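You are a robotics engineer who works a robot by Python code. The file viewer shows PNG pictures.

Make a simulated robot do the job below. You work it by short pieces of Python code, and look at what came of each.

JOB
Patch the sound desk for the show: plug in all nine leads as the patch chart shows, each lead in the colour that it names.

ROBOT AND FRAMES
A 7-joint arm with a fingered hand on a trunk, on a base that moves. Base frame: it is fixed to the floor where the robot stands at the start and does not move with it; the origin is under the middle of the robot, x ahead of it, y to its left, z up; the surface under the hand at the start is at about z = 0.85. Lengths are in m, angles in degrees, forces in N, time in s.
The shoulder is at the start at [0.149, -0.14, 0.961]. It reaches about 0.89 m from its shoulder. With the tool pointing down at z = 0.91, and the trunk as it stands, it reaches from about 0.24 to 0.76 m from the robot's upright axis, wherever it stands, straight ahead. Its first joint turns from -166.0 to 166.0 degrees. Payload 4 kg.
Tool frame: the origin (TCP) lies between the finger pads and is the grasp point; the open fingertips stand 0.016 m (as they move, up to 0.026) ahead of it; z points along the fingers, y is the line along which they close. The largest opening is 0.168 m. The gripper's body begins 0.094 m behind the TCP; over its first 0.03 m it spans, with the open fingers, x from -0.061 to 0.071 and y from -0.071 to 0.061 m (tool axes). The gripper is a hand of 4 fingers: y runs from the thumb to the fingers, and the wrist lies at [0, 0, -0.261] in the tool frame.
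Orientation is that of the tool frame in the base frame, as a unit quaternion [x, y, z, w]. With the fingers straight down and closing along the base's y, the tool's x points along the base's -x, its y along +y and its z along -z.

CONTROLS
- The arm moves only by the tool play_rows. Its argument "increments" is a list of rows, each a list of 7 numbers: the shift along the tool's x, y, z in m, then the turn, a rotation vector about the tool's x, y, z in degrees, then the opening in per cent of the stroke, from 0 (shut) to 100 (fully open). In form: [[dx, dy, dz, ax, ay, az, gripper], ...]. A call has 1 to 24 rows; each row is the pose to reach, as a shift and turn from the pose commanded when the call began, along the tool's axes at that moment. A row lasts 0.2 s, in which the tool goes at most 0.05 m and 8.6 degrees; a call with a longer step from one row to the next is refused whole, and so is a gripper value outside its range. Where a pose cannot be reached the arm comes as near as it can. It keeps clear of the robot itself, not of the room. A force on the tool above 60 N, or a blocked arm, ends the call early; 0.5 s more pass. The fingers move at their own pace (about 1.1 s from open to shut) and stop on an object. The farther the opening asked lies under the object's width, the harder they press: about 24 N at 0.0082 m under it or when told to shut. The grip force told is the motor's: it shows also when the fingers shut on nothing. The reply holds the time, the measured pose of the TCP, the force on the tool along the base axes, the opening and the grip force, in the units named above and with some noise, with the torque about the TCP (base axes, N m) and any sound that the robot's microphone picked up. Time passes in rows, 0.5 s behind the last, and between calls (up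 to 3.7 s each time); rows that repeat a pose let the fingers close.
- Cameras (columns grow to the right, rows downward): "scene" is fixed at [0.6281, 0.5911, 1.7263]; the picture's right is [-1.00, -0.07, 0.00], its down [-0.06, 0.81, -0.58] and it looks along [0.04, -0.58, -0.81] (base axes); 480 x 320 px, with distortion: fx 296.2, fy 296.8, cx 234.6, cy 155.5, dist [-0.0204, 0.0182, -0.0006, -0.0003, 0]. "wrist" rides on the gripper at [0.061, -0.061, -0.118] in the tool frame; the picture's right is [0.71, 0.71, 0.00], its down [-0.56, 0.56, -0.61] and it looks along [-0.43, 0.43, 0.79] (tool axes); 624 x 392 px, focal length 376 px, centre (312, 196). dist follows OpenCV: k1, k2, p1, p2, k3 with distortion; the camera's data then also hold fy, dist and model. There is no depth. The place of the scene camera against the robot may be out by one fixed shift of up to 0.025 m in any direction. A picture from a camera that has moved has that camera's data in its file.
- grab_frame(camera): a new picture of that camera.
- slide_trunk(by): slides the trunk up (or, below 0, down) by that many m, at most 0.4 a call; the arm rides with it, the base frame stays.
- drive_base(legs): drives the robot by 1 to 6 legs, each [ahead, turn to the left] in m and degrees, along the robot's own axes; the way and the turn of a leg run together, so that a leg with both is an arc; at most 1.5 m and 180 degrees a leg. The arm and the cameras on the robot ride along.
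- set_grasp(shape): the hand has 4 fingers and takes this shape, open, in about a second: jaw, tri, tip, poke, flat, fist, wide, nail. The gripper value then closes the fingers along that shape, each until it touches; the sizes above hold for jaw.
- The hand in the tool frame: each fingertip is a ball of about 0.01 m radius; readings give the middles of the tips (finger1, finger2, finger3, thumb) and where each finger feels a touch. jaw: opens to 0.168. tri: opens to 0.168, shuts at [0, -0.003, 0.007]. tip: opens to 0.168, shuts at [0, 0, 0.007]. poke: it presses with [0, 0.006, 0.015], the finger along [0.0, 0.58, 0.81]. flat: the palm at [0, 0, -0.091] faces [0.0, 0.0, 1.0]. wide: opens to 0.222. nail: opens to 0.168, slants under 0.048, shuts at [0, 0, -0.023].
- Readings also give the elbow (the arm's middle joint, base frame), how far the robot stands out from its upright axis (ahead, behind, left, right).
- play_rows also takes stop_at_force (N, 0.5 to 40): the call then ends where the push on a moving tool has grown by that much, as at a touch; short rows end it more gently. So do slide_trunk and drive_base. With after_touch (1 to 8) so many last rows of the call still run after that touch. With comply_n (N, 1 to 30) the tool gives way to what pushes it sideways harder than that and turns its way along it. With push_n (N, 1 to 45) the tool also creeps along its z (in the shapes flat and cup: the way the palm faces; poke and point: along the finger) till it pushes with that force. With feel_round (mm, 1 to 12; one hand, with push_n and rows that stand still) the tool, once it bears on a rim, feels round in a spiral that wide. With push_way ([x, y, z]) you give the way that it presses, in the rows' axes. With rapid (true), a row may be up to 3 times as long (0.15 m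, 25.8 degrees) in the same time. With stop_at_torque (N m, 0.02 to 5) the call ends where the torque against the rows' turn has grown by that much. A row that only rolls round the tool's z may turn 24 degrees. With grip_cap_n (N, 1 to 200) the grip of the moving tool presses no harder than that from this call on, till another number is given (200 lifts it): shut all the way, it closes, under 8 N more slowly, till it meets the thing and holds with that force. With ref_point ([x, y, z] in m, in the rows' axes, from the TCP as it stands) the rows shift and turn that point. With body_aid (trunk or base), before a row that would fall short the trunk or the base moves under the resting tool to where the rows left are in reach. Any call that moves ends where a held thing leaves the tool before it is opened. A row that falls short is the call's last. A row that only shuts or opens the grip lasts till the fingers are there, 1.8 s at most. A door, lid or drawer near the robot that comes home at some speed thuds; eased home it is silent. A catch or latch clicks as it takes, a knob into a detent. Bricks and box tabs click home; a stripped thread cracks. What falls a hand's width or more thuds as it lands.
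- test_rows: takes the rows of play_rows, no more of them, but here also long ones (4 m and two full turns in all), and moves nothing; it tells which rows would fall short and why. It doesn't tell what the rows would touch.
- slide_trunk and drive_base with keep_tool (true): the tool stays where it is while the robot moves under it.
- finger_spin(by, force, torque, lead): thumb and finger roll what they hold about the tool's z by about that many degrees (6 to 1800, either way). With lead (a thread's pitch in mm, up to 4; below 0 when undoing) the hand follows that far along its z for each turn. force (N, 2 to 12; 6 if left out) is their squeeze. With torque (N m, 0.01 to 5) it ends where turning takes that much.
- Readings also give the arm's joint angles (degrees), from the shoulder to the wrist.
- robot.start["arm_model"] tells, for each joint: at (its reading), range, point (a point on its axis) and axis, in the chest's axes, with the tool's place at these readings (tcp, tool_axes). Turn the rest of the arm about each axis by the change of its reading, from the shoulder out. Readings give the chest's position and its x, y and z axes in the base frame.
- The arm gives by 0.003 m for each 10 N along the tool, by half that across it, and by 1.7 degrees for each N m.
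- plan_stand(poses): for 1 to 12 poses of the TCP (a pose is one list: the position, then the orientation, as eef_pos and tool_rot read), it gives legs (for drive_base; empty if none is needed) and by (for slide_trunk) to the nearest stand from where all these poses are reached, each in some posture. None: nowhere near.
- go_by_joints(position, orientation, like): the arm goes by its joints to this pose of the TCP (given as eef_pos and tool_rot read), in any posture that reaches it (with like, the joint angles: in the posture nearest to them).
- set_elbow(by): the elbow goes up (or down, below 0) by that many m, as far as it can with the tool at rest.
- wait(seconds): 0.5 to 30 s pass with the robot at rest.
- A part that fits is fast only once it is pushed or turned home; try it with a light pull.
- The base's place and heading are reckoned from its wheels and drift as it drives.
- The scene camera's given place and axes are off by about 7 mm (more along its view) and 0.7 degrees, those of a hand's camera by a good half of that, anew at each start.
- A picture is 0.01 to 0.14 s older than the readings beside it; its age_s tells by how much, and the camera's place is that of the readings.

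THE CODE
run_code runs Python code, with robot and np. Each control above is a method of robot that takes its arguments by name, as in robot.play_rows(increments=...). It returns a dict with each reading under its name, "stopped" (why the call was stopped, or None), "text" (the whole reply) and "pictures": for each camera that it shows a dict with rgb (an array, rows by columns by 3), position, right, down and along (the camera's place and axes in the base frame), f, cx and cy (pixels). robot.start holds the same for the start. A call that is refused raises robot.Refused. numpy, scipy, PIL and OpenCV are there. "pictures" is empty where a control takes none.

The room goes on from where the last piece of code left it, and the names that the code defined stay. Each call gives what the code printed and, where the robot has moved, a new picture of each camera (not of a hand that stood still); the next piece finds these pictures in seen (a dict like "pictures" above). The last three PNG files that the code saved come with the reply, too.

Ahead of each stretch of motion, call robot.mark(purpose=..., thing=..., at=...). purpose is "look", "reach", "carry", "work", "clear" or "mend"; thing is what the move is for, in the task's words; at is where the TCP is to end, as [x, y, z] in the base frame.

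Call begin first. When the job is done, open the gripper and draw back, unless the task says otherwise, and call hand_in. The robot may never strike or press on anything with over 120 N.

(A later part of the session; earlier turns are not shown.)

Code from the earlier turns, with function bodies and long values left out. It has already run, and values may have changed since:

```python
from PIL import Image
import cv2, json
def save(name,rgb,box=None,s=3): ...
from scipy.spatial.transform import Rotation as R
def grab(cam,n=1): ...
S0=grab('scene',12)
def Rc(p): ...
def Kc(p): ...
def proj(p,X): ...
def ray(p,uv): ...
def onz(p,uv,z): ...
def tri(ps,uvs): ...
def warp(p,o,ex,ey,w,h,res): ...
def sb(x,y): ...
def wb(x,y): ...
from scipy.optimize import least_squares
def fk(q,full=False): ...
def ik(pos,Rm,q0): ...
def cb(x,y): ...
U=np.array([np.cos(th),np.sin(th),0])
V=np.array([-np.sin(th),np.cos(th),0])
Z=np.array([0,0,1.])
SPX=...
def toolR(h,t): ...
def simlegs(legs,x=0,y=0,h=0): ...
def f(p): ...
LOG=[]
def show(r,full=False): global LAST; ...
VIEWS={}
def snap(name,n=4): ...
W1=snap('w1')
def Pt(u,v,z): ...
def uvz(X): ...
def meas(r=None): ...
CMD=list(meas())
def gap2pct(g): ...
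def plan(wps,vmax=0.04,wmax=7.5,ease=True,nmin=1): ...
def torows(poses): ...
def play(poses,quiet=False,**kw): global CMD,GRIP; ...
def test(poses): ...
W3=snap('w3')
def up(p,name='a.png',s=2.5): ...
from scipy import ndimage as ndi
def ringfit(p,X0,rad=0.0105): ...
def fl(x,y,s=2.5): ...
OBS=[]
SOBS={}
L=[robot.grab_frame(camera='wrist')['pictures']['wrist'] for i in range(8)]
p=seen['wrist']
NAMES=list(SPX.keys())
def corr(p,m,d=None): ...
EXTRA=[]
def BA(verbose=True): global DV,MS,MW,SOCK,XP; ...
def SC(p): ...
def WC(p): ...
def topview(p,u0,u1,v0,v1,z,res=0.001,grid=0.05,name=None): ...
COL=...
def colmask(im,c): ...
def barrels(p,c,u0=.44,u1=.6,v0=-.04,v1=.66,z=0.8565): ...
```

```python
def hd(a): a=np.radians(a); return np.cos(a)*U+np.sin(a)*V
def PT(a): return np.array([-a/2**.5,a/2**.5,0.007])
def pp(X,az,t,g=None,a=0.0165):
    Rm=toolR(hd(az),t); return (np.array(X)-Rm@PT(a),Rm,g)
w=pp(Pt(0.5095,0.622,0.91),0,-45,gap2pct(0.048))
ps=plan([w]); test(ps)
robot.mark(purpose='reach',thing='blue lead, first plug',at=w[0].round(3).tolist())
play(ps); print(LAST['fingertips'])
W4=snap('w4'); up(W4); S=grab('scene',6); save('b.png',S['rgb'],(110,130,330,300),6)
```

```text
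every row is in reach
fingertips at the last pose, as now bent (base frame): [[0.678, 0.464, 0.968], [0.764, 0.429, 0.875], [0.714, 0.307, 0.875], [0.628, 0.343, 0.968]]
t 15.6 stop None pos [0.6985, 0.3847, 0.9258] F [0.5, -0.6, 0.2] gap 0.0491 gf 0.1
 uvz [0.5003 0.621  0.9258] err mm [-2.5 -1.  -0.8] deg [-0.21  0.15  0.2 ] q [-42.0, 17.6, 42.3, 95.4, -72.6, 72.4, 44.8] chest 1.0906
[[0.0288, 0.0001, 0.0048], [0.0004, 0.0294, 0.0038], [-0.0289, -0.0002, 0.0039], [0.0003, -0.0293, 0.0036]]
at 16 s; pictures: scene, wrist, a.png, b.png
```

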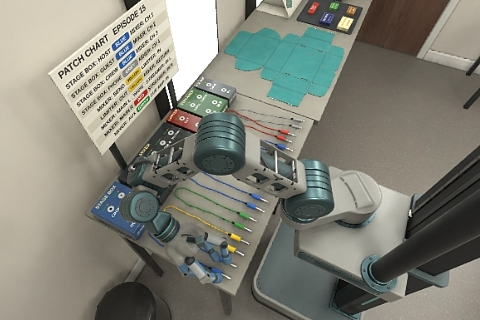

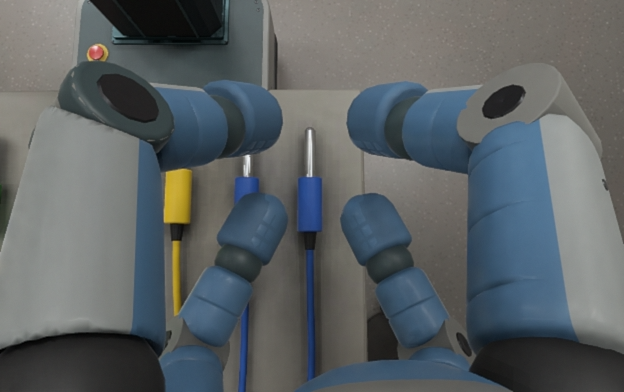

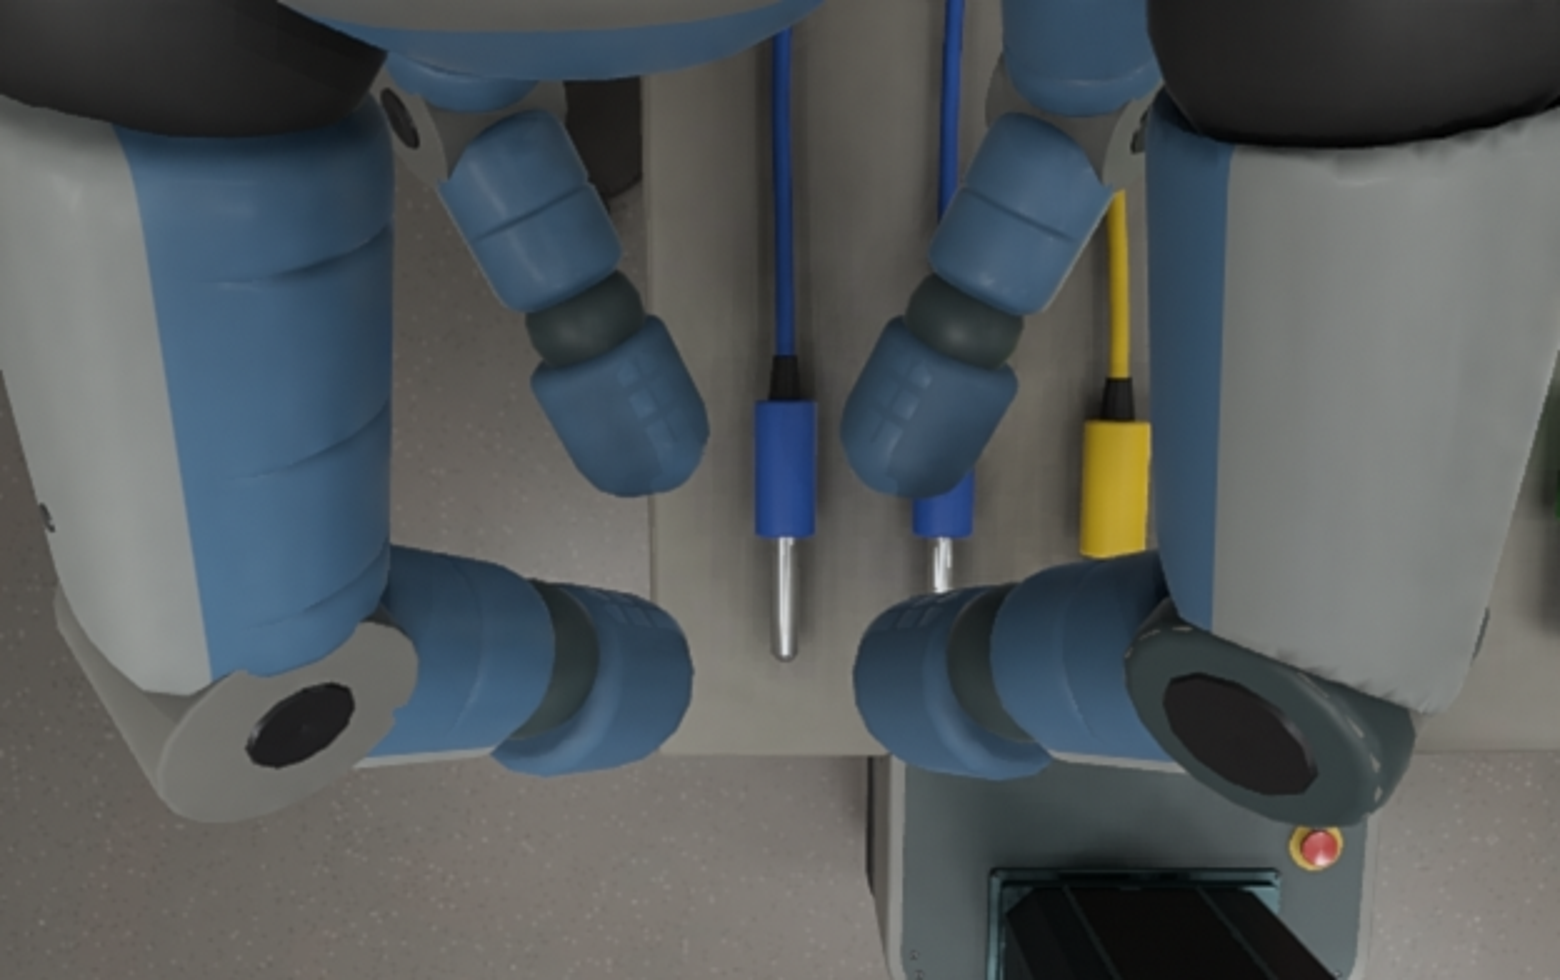

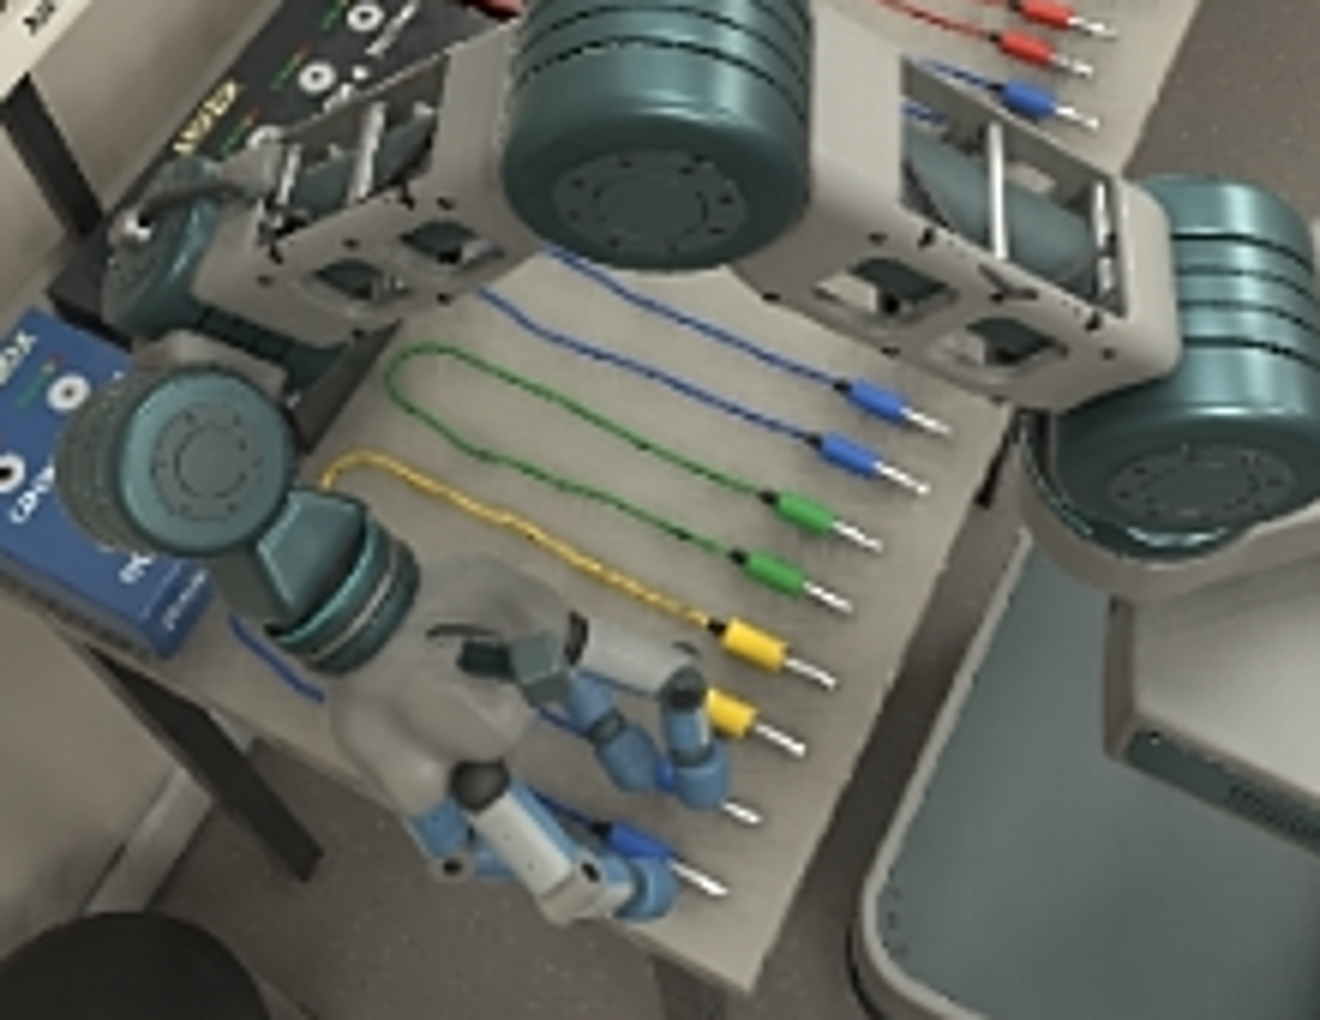

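```python
CAMT=np.array([0.061,-0.061,-0.118])
CR=np.array([[.7071,.7071,0],[-.5577,.5577,-.6147],[-.4347,.4347,.7888]])
# mean offset of the camera in the tool frame
offs=[];rots=[]
for n,p in list(VIEWS.items()):
    pos,Rm=np.array(p['state']['eef_pos']),R.from_quat(p['state']['tool_rot']).as_matrix()
    offs.append(Rm.T@(p['position']-pos)); rots.append(Rc(p)@Rm)
print(np.round(offs,4)); print(np.mean(rots,0).round(4))
def toolcam(p=None):
    q={'position':CAMT,'right':CR[0],'down':CR[1],'along':CR[2],'f':376.5,'cx':312.,'cy':196.}
    if p is not None: q['rgb']=p['rgb']
    return corr(q,MW)
tc=toolcam()
def onplane(p,uv,n,d=0):
    r=ray(p,uv); n=np.array(n,float); t=(d-p['position']@n)/(r@n); return p['position']+r*t[:,None]
print('f2',onplane(tc,[fl(668,487),fl(640,435),fl(600,355),fl(585,320),fl(480,130)],[1,0,0]).round(4))
print('f2 knuckle disc',onplane(tc,[fl(400,118)],[1,0,0],0.012).round(4))
print('f3',onplane(tc,[fl(880,487),fl(910,435),fl(950,355),fl(965,320),fl(1065,130)],[0,1,0]).round(4))
print('f1 disc',onplane(tc,[fl(300,725)],[0,1,0],-0.012).round(4),'thumb disc',onplane(tc,[fl(1240,735)],[1,0,0],0.012).round(4))
im=np.array(Image.fromarray(W4['rgb'][::-1,::-1]).resize((1560,980),Image.BICUBIC))
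def tofl(uv,s=2.5): uv=np.atleast_2d(uv); return np.c_[(624-uv[:,0]-.5)*s,(392-uv[:,1]-.5)*s]
for t in LAST['fingertips']:
    c=tofl(proj(tc,t))[0]; d=(np.array(t)-tc['position'])@tc['along']
    cv2.circle(im,tuple(c.round().astype(int)),int(0.01/d*376.5*2.5),(255,0,0),1)
Image.fromarray(im).save('a.png')
w=WC(W4)
for z in (.8565,):
    print(uvz(onz(w,[fl(786,662),fl(786,537),fl(786,401),fl(786,355),fl(756,470),fl(816,470),fl(774,600),fl(797,600),fl(1082,490),fl(1148,490)],z)))
print(barrels(w,'blue'),barrels(w,'yellow'),uvz(w['position']))
print(uvz(onz(w,[fl(660,755),fl(1500,750),fl(645,100)],.85)))
print(uvz(tri([w,SC(S0)],[fl(656,756),sb(828,1175)])[0]))
```

```text
[[ 0.0605 -0.0616 -0.1177]
 [ 0.0625 -0.0602 -0.1182]
 [ 0.0631 -0.0613 -0.116 ]
 [ 0.0633 -0.0593 -0.1201]]
[[ 7.071e-01  7.072e-01 -3.000e-04]
 [-5.577e-01  5.573e-01 -6.151e-01]
 [-4.348e-01  4.351e-01  7.884e-01]]
f2 [[ 0.      0.029   0.017 ]
 [ 0.      0.0355  0.0079]
 [ 0.      0.0438 -0.006 ]
 [ 0.      0.0464 -0.0122]
 [ 0.      0.0662 -0.0381]]
f2 knuckle disc [[ 0.012   0.0651 -0.0455]]
f3 [[-0.0251  0.      0.0129]
 [-0.0317  0.      0.0043]
 [-0.0395  0.     -0.0096]
 [-0.0419  0.     -0.0157]
 [-0.0586 -0.     -0.0422]]
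f1 disc [[ 0.0658 -0.012  -0.0478]] thumb disc [[ 0.012  -0.0648 -0.046 ]]
[[0.4579 0.6216 0.8565]
 [0.4877 0.6219 0.8565]
 [0.5191 0.6222 0.8565]
 [0.5295 0.6223 0.8565]
 [0.5032 0.629  0.8565]
 [0.5034 0.6152 0.8565]
 [0.4728 0.6245 0.8565]
 [0.4728 0.6192 0.8565]
 [0.4993 0.5537 0.8565]
 [0.4995 0.5384 0.8565]]
[([0.5036, 0.6222], 1.3, [31.1, 13.4]), ([0.4936, 0.5853], -74.3, [13.1, 10.5])] [([0.4999, 0.5461], 1.1, [31.1, 15.0])] [0.5242 0.6248 1.072 ]
[[0.4321 0.6522 0.85  ]
 [0.4351 0.4454 0.85  ]
 [0.5865 0.6548 0.85  ]]
[0.4279 0.652  0.8433]
at 16 s; pictures: a.png
```

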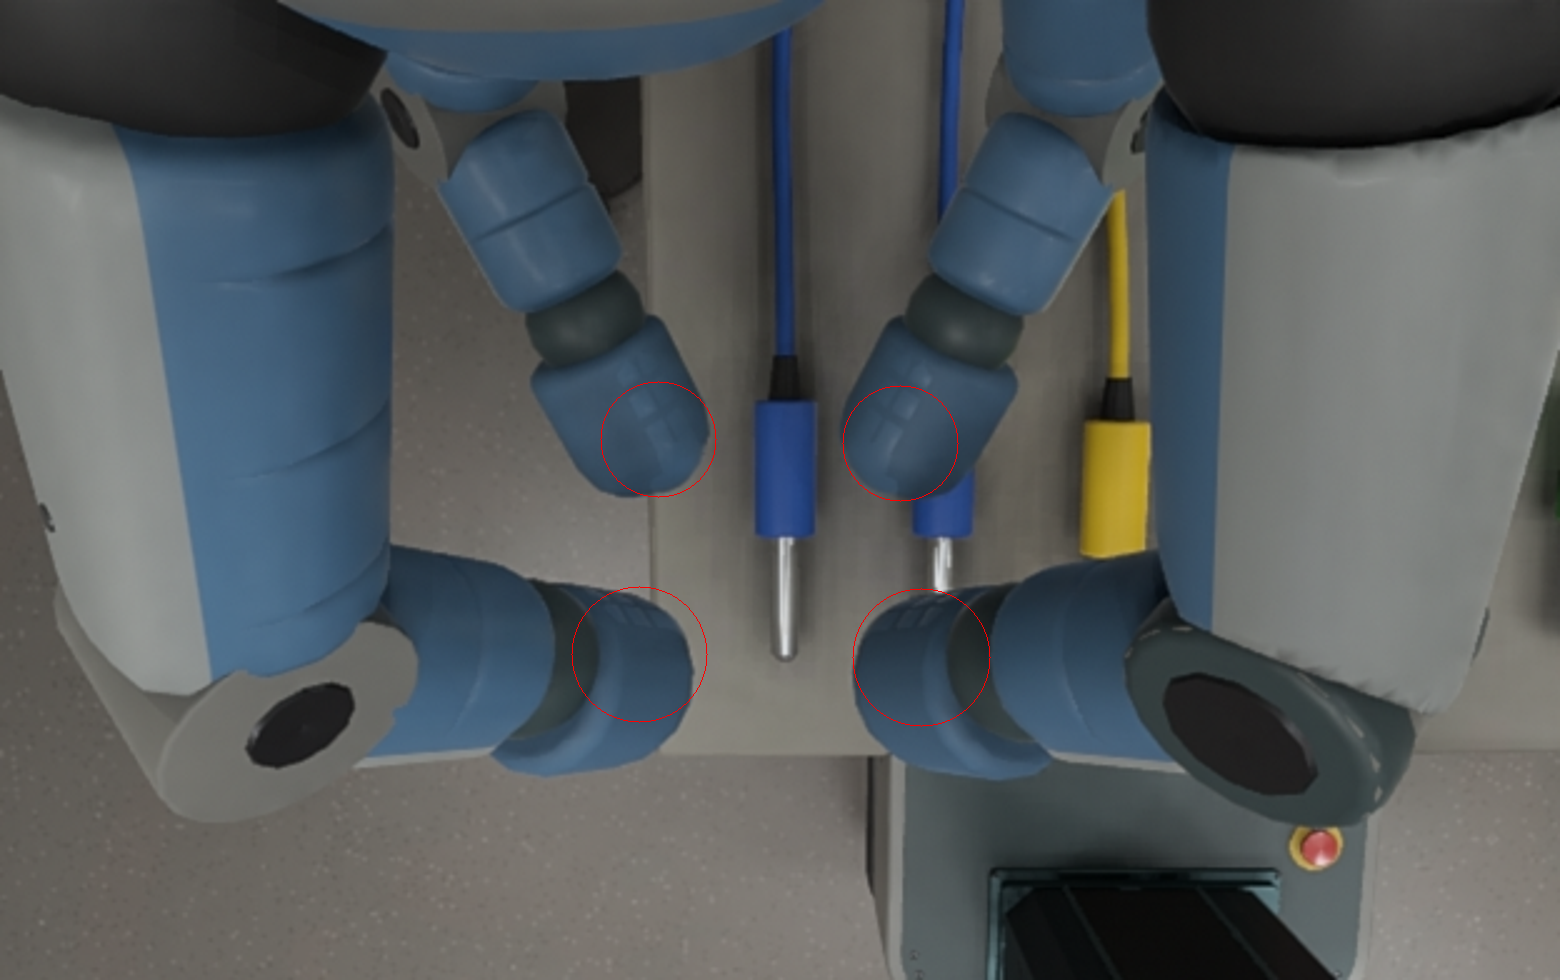

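```python
MWT=MW+np.array([-1.0,0,0,0,0,0])
def toolcam(p=None,pose=None):
    pos,Rm=pose if pose is not None else (np.zeros(3),np.eye(3))
    q={'position':pos+Rm@CAMT,'right':Rm@CR[0],'down':Rm@CR[1],'along':Rm@CR[2],'f':376.5,'cx':312.,'cy':196.}
    if p is not None: q['rgb']=p['rgb']
    return corr(q,MWT)
wc=toolcam(W4,CMD); b=barrels(wc,'blue'); print(b)
def PT(a): return np.array([-a/2**.5,a/2**.5,0.005])
u,v=b[0][0]; X=Pt(u+0.015-0.006+0.001,v+0.0015,0.861)
w=pp(X+0.012*Z,0.8,-45,gap2pct(0.044),a=0.0195)
robot.mark(purpose='reach',thing='blue lead, first plug',at=(w[0]-0.012*Z).round(3).tolist())
play(plan([w],vmax=0.02))
W=snap('w5'); up(W); print(LAST['fingertips']); print(barrels(toolcam(W,CMD),'blue'))
```

```text
[([0.5047, 0.6198], 1.2, [30.8, 13.4]), ([0.4946, 0.5832], -72.9, [13.0, 10.4])]
t 17.0 stop None pos [0.7012, 0.3841, 0.8899] F [-0.5, 0.9, -0.1] gap 0.0434 gf 0.0
 uvz [0.503  0.6214 0.8899] err mm [-1.4  0.3 -0.4] deg [-0.09  0.15  0.25] q [-42.0, 16.7, 45.0, 97.7, -59.8, 70.1, 31.1] chest 1.0906
[[0.0321, 0.0, 0.0072], [0.0007, 0.0309, 0.0067], [-0.0302, -0.0003, 0.0059], [-0.0008, -0.0313, 0.0069]]
[([0.5048, 0.6197], 1.0, [31.0, 13.5]), ([0.4996, 0.5828], -11.6, [20.8, 12.9])]
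at 17 s; pictures: scene, wrist, a.png
```

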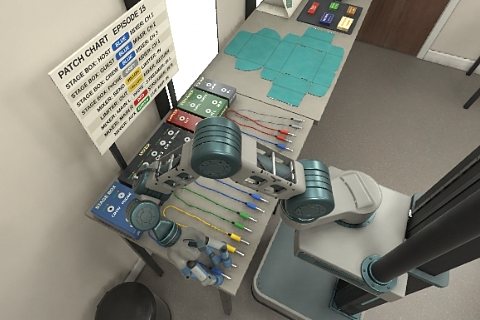

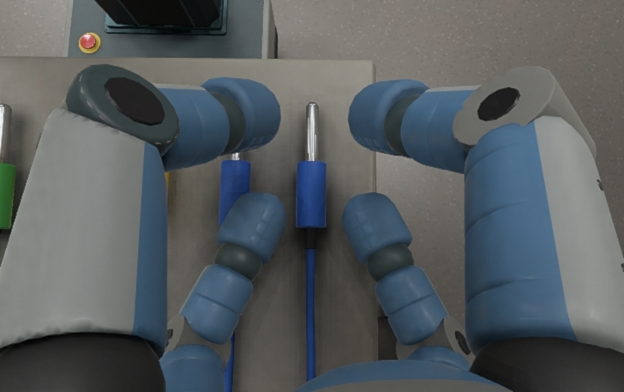

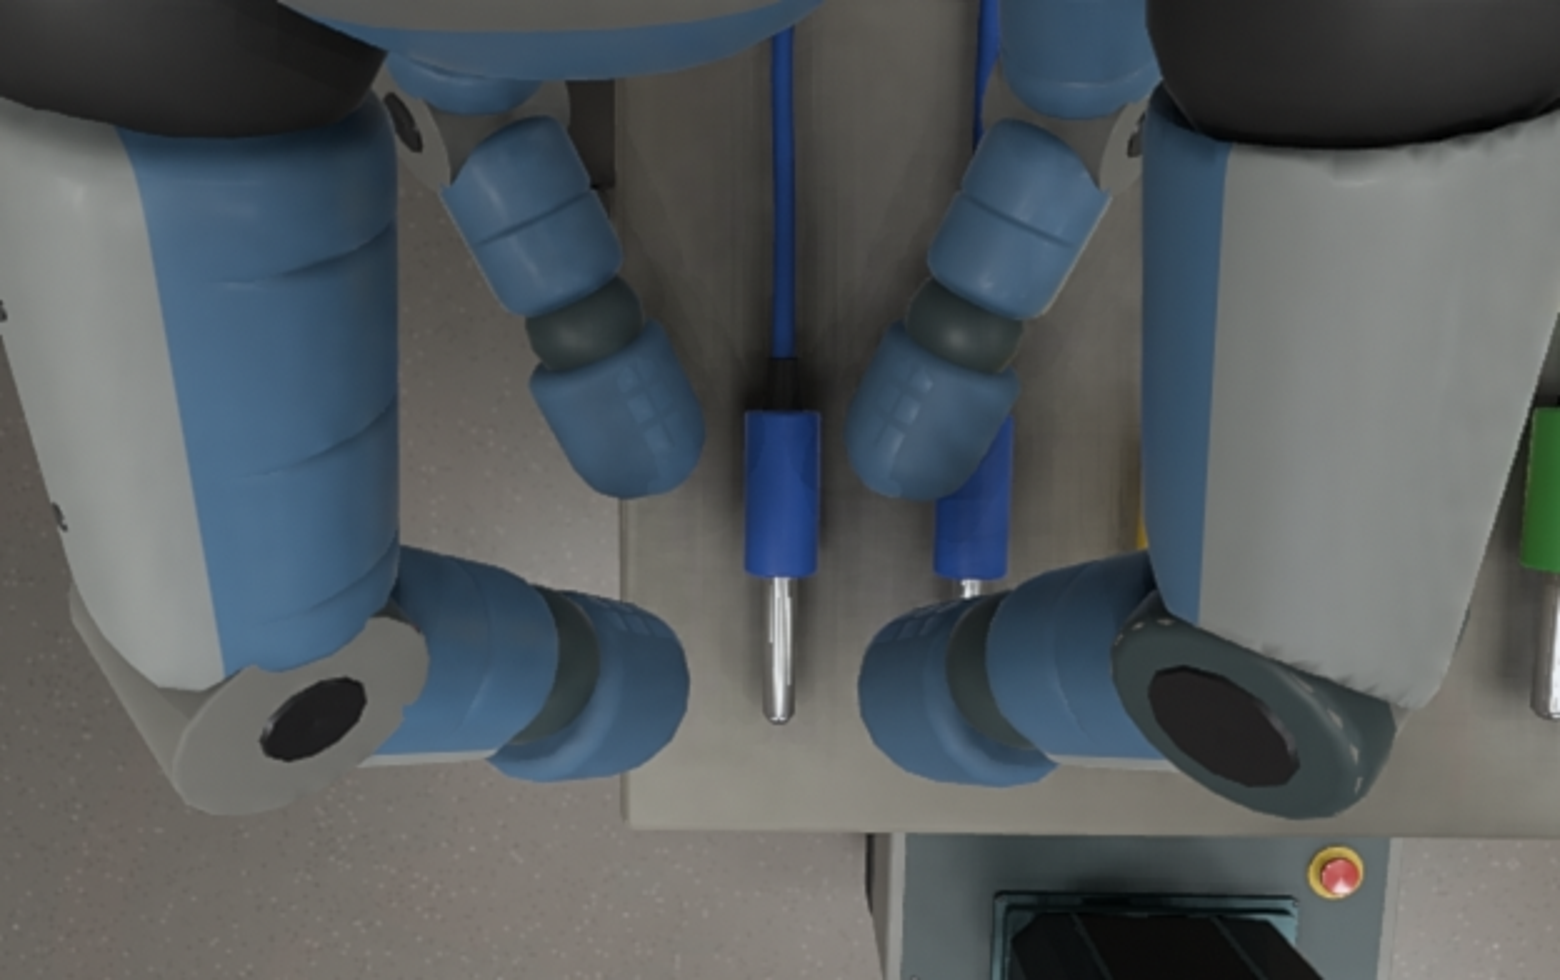

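```python
w=(CMD[0]-0.018*Z+0.001*U,CMD[1],gap2pct(0.036))
ps=plan([(CMD[0]-0.004*Z+0.001*U,CMD[1],gap2pct(0.036)),w],vmax=0.004,ease=False)
play(ps,stop_at_force=3); print(LAST['text'])
W=snap('w6'); up(W)
```

```text
t 18.5 stop stopped in row 5: the force on the tool changed by as much as was asked; the commanded pose now lies on the row's line, as far along as the tool got pos [0.7038, 0.3815, 0.8798] F [0.2, 0.5, 0.6] gap 0.0358 gf 0.0
stopped in row 5: the force on the tool changed by as much as was asked; the commanded pose now lies on the row's line, as far along as the tool got
 uvz [0.5064 0.62   0.8798] err mm [0. 0. 0.] deg [0. 0. 0.] q [-41.7, 16.2, 46.6, 96.9, -57.8, 69.6, 29.1] chest 1.0906
clock: 18.5
eef_pos: [0.7038, 0.3815, 0.8798]
tool_rot: [0.506, 0.773, -0.08, -0.375]
wrist_force: [0.2, 0.5, 0.6]
ft_torque: [-0.02, 0.02, 0.01]
finger_gap: 0.0358
finger_force: 0.0
shape: jaw
fingertips: [[0.027, 0.0002, 0.0071], [-0.0007, 0.0266, 0.0056], [-0.0278, 0.0002, 0.0063], [-0.0005, -0.0273, 0.0069]]
joint angles: [-41.7, 16.2, 46.6, 96.9, -57.8, 69.6, 29.1]
elbow: [0.7011, 0.2378, 1.2446]
joints allow a turn about the tool's z of: [140.0, -240.0]
trunk travel left (down, up): [-0.575, 0.015]
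robot x, y, heading: [0.2758, 0.1961, -22.4]
stands out: [0.574, 0.255, 0.396, 0.267]
chest position: [0.2749, 0.197, 1.0906]
chest axes: [[0.9256, -0.3785, 0.0], [0.3785, 0.9256, -0.0002], [0.0001, 0.0001, 1.0]]
stopped in row 5: the force on the tool changed by as much as was asked; the commanded pose now lies on the row's line, as far along as the tool got
at 18 s; pictures: scene, wrist, a.png
```

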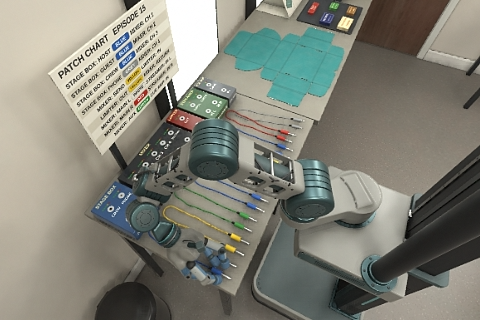

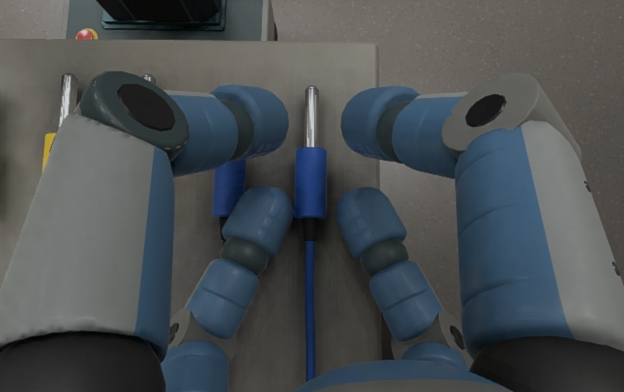

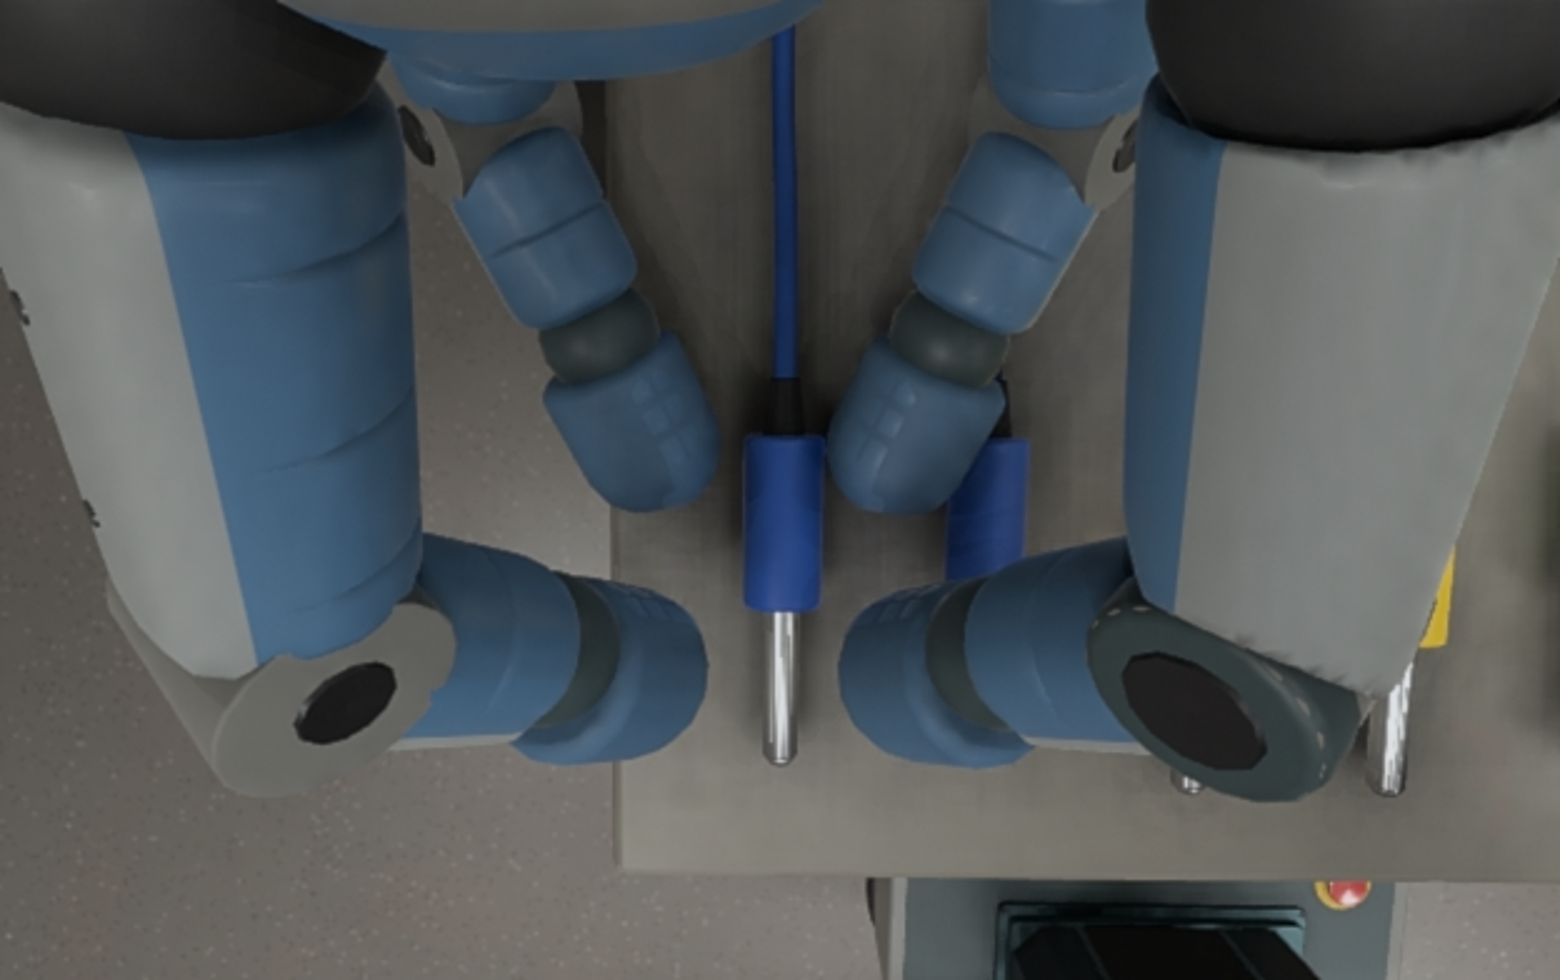

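```python
p0=CMD[0].copy()
ps=[(p0-0.0025*U-0.001*V,CMD[1],gap2pct(0.036)),(p0-0.003*U-0.001*V-0.0015*Z,CMD[1],gap2pct(0.020))]
ps+= [ps[-1]]*2
play(ps); print(LAST['text'])
W=snap('w7'); up(W)
```

```text
t 19.7 stop None pos [0.702, 0.3824, 0.8786] F [0.2, -0.2, 1.8] gap 0.0207 gf 0.0
 uvz [0.5044 0.6202 0.8786] err mm [1.  1.1 0.3] deg [ 0.17 -0.07 -0.14] q [-41.6, 16.0, 45.9, 98.3, -56.3, 69.1, 27.6] chest 1.0906
clock: 19.7
eef_pos: [0.702, 0.3824, 0.8786]
tool_rot: [0.506, 0.772, -0.078, -0.375]
wrist_force: [0.2, -0.2, 1.8]
mean force: [-0.04, 0.11, 0.64]
ft_torque: [0.0, 0.0, -0.04]
finger_gap: 0.0207
finger_force: 0.0
shape: jaw
fingertips: [[0.0092, -0.0001, 0.0012], [0.0004, 0.0161, 0.0042], [-0.015, 0.0002, 0.0032], [-0.0001, -0.0118, 0.0036]]
touch: [-, [-0.006, 0.015, 0.014], [-0.0147, 0.0063, 0.0147], -]
joint angles: [-41.6, 16.0, 45.9, 98.3, -56.3, 69.1, 27.6]
elbow: [0.699, 0.2429, 1.2472]
joints allow a turn about the tool's z of: [140.0, -240.0]
trunk travel left (down, up): [-0.575, 0.015]
robot x, y, heading: [0.2758, 0.1961, -22.4]
stands out: [0.57, 0.255, 0.394, 0.267]
chest position: [0.2749, 0.197, 1.0906]
chest axes: [[0.9256, -0.3785, 0.0], [0.3785, 0.9256, -0.0002], [0.0001, 0.0001, 1.0]]
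at 20 s; pictures: scene, wrist, a.png
```

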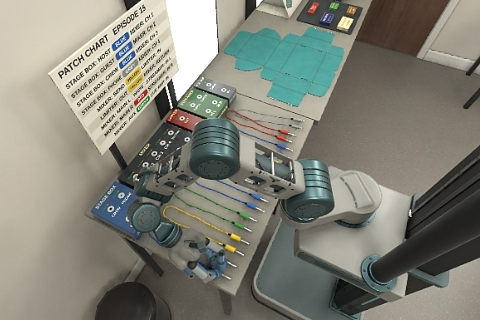

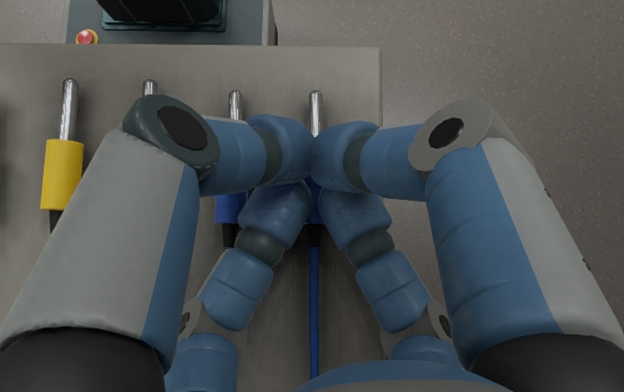

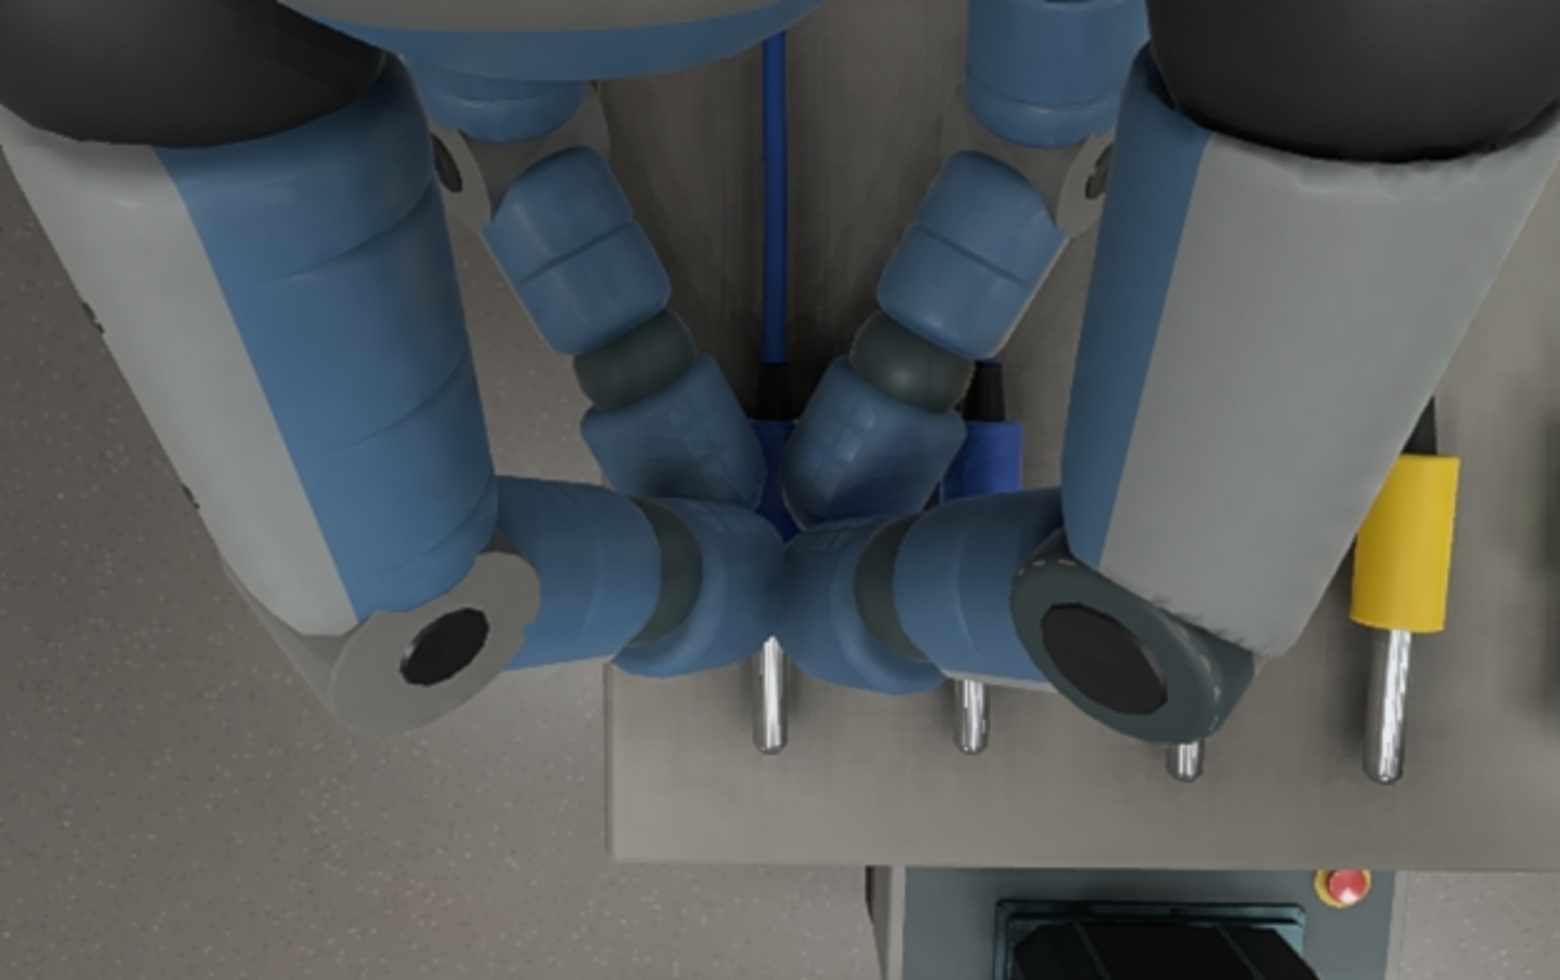

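```python
def st(r=None):
    r=r or LAST
    ft=np.array(r['fingertips']); D=np.array([[1,-1,0],[1,1,0],[0,0,2**.5]])/2**.5
    print('  tips(d1,d2,z)',(ft@D.T*1e3).round(1).tolist(),'r',(np.hypot(ft[:,0],ft[:,1])*1e3).round(1).tolist())
    if r.get('touch'): print('  touch',[None if not isinstance(t,(list,tuple,np.ndarray)) else (D@np.array(t)*1e3).round(1).tolist() for t in r['touch']] if not isinstance(r['touch'],str) else r['touch'])
    for k in r:
        if k not in robot.start and k not in('touch','joints allow a turn about the tool\'s z of'): print('  ',k,r[k])
show(robot.wait(seconds=0.5)); st()
# table height from the plug's apparent size in the pictures on the way down
for n in ('w4','w5','w6','w7'):
    p=WC(VIEWS[n]); print(n,uvz(p['position']),uvz(VIEWS[n]['state']['eef_pos']))
pts={'w4':[(786,662),(786,537),(786,401)],'w5':[(779,725),(781,577),(783,410)],'w6':[(780,768),(782,611),(784,435)]}
for n,a in pts.items():
    X=uvz(onz(WC(VIEWS[n]),[fl(*q) for q in a],.8565)); print(n,X[:,0],np.diff(X[:,0]))
```

```text
t 20.2 stop None pos [0.7022, 0.3827, 0.8789] F [0.8, 1.1, 3.3] gap 0.0191 gf 0.1
  tips(d1,d2,z) [[13.6, 13.1, 6.5], [-13.5, 13.4, 7.0], [-14.6, -14.6, 7.3], [13.3, -12.6, 6.4]] r [18.9, 19.0, 20.7, 18.3]
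  touch [None, [-16.9, 7.1, 10.1], None, None]
   mean force [0.47, 0.76, 1.86]
w4 [0.5242 0.6248 1.072 ] [0.5003 0.621  0.9258]
w5 [0.5254 0.6216 1.0354] [0.503  0.6214 0.8899]
w6 [0.5288 0.6221 1.0249] [0.5064 0.62   0.8798]
w7 [0.5267 0.621  1.0228] [0.5044 0.6202 0.8786]
w4 [0.4579 0.4877 0.5191] [0.0298 0.0314]
w5 [0.4569 0.4867 0.5189] [0.0298 0.0322]
w6 [0.4562 0.4862 0.5184] [0.03   0.0322]
at 20 s; pictures: scene, wrist
```

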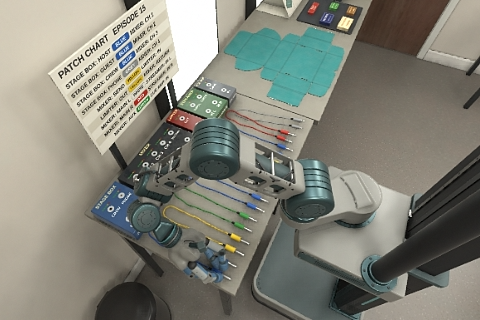

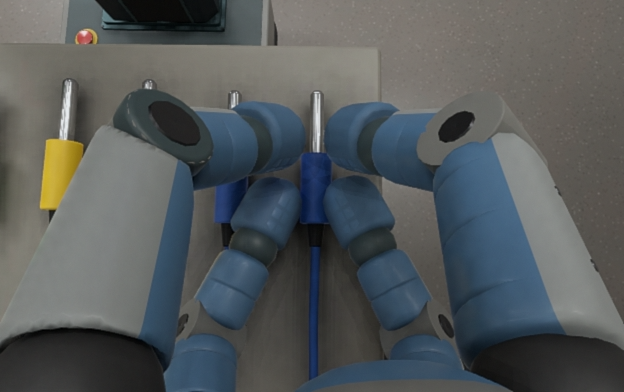

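```python
robot.mark(purpose='mend',thing='blue lead, first plug',at=(CMD[0]-0.003*Z).round(3).tolist())
p0=CMD[0].copy(); g=gap2pct(0.028)
ps=[(p0,CMD[1],g)]*2+[(p0-0.002*i*Z+0.0005*U,CMD[1],g) for i in range(1,5)]
play(ps,stop_at_force=4); st()
W=snap('w8'); up(W)
```

```text
t 21.8 stop stopped in row 4: the force on the tool changed by as much as was asked; the commanded pose now lies on the row's line, as far along as the tool got pos [0.7, 0.3826, 0.8773] F [0.9, 0.0, 2.9] gap 0.0293 gf 0.0
stopped in row 4: the force on the tool changed by as much as was asked; the commanded pose now lies on the row's line, as far along as the tool got
 uvz [0.5025 0.6196 0.8773] err mm [0. 0. 0.] deg [0. 0. 0.] q [-41.6, 15.9, 46.0, 98.3, -56.1, 68.9, 27.4] chest 1.0906
  tips(d1,d2,z) [[17.3, 17.0, 6.8], [-18.3, 17.6, 6.1], [-15.3, -16.8, 6.8], [17.2, -17.6, 6.4]] r [24.3, 25.4, 22.7, 24.6]
  touch [None, [-22.1, 13.7, 16.9], [-21.1, -12.8, 18.0], None]
   stopped in row 4 the force on the tool changed by as much as was asked; the commanded pose now lies on the row's line, as far along as the tool got
at 22 s; pictures: scene, wrist, a.png
```

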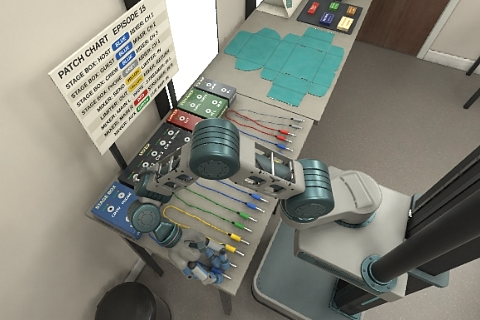

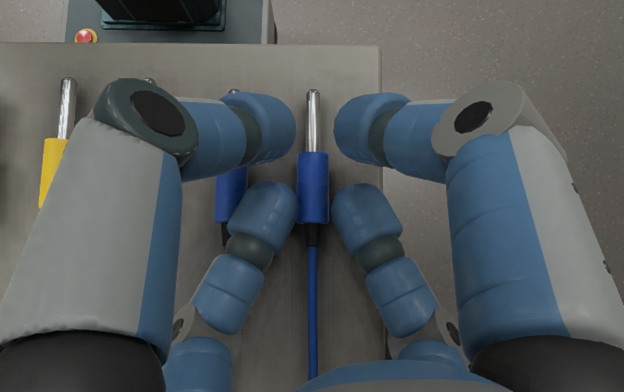

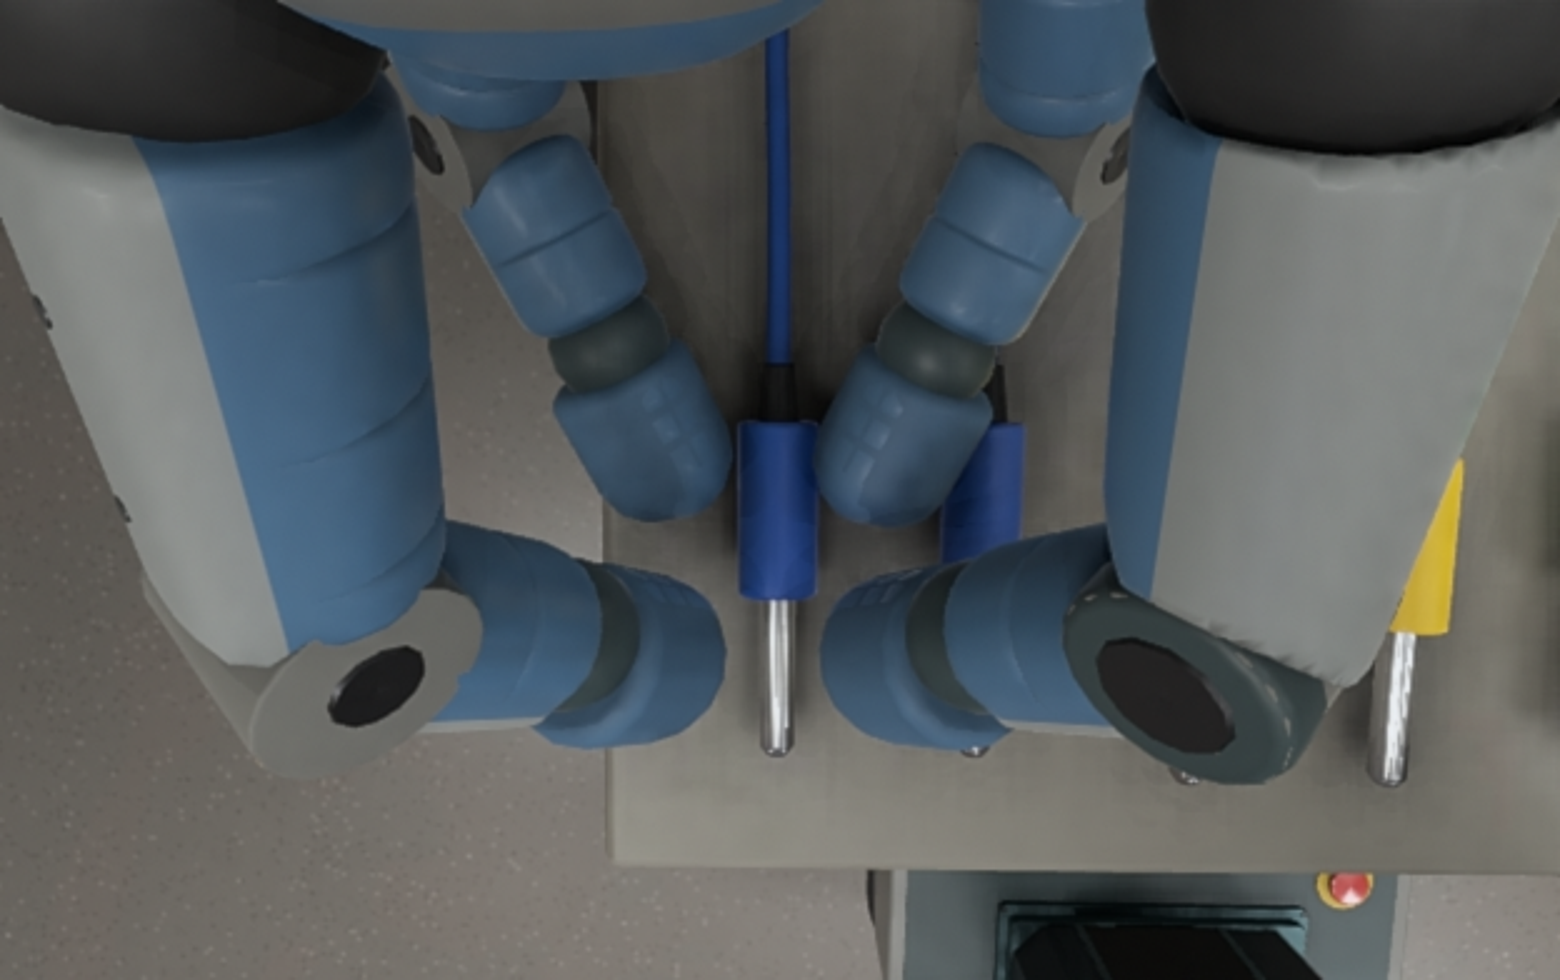

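```python
robot.mark(purpose='reach',thing='blue lead, first plug',at=(CMD[0]-0.001*Z).round(3).tolist())
p0=CMD[0].copy(); g=gap2pct(0.012)
ps=[(p0-0.001*Z,CMD[1],g)]*4
play(ps,grip_cap_n=12); st()
W=snap('w9'); up(W)
```

```text
t 27.6 stop None pos [0.6986, 0.382, 0.8774] F [0.6, 0.8, -0.4] gap 0.019 gf 12.1
 uvz [0.5014 0.6185 0.8774] err mm [-1.1 -1.1  1.1] deg [0.03 0.05 0.03] q [-41.6, 15.9, 46.0, 98.6, -55.6, 68.8, 26.9] chest 1.0906
  tips(d1,d2,z) [[5.4, 5.6, 0.5], [-13.0, 13.9, 5.5], [-11.5, -11.0, 5.2], [8.8, -8.9, 2.6]] r [7.8, 19.0, 15.9, 12.5]
  touch [None, [-13.9, 7.5, 7.7], [-13.9, -4.5, 7.9], None]
   mean force [0.15, 0.22, -0.4]
at 28 s; pictures: scene, wrist, a.png
```

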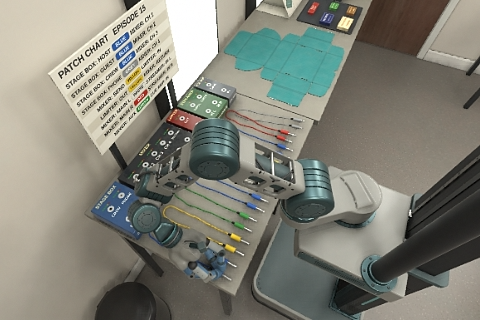

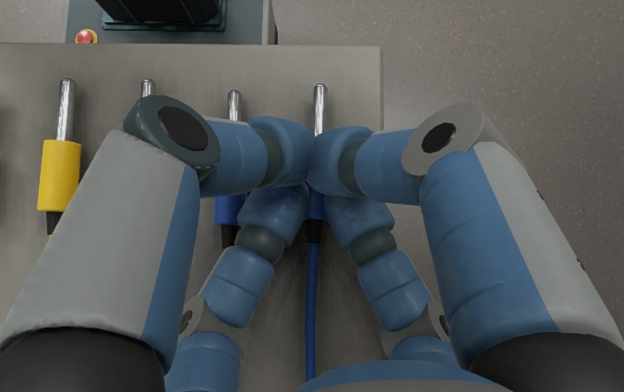

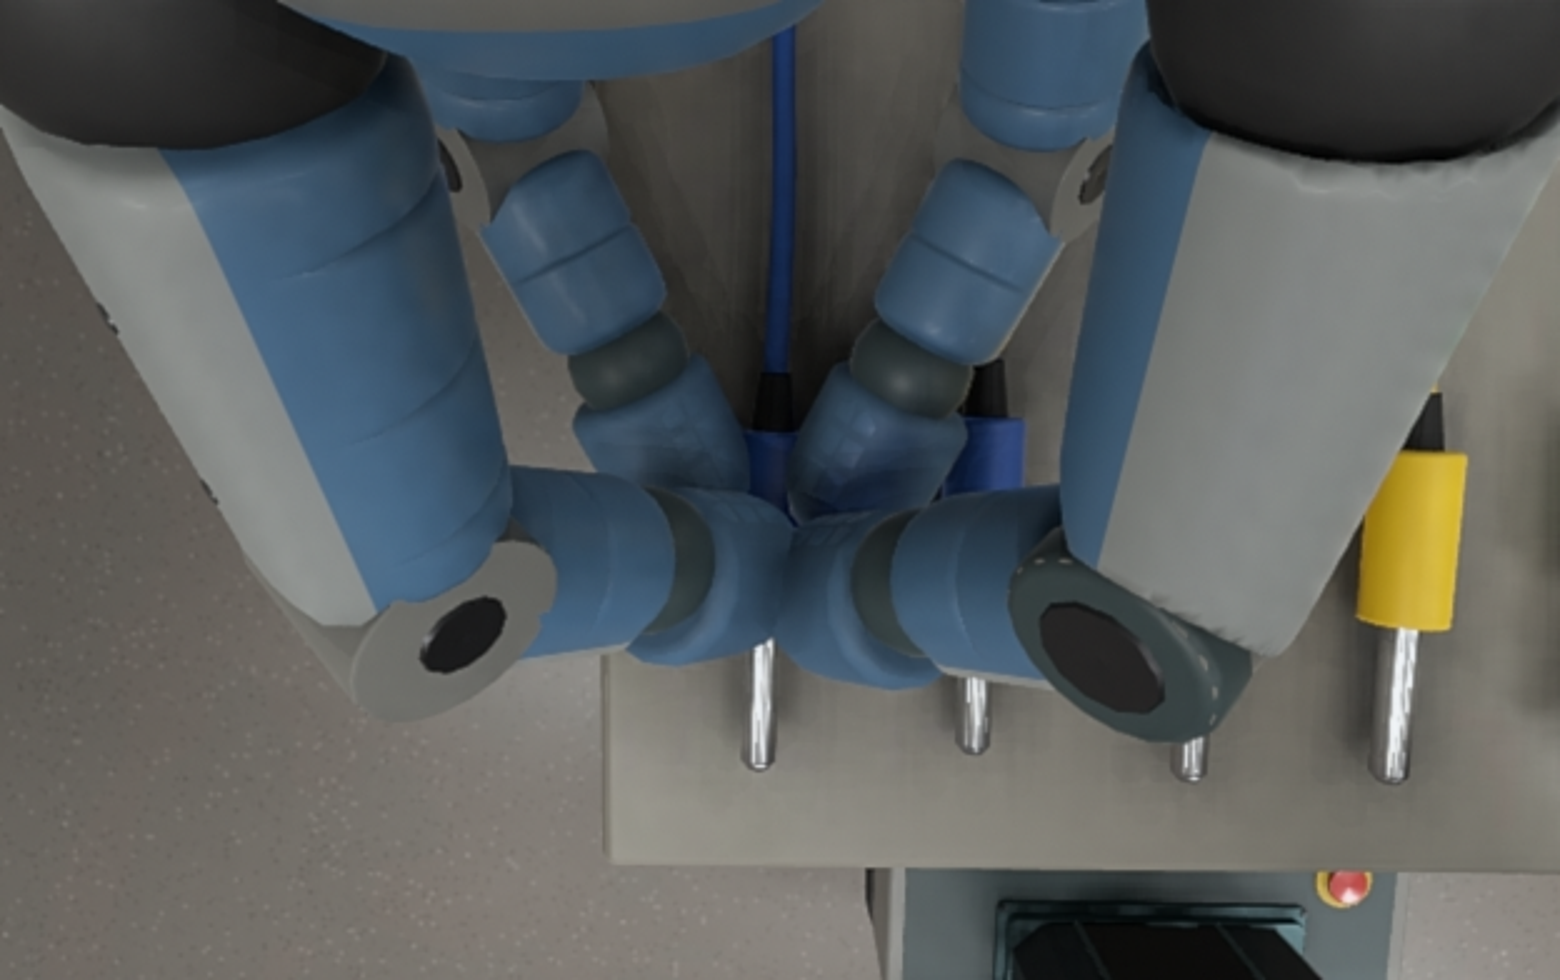

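```python
robot.mark(purpose='carry',thing='blue lead, first plug to STAGE BOX: CREW',at=Pt(0.86,0.618,0.97).round(3).tolist())
Xp=CMD[0]+CMD[1]@PT(0.014)
w=pp(Xp+0.05*Z+0.005*U,0.8,-40,None,a=0.014)
play(plan([w],vmax=0.015)); st()
W=snap('w10'); up(W); S=grab('scene',6); save('b.png',S['rgb'],(130,190,270,300),9)
```

```text
t 29.4 stop None pos [0.7046, 0.3823, 0.926] F [0.3, -0.4, 0.3] gap 0.0189 gf 12.3
 uvz [0.5068 0.6211 0.926 ] err mm [0.5 1.5 0.3] deg [ 0.14  0.02 -0.28] q [-42.3, 16.5, 35.9, 100.9, -60.2, 71.5, 33.6] chest 1.0906
  tips(d1,d2,z) [[5.4, 5.6, 0.5], [-13.0, 13.9, 5.5], [-11.5, -11.0, 5.2], [8.8, -8.9, 2.6]] r [7.8, 19.0, 15.9, 12.5]
  touch [None, [-14.1, 6.9, 7.6], [-13.8, -5.4, 7.9], None]
at 31 s; pictures: scene, wrist, a.png, b.png
```

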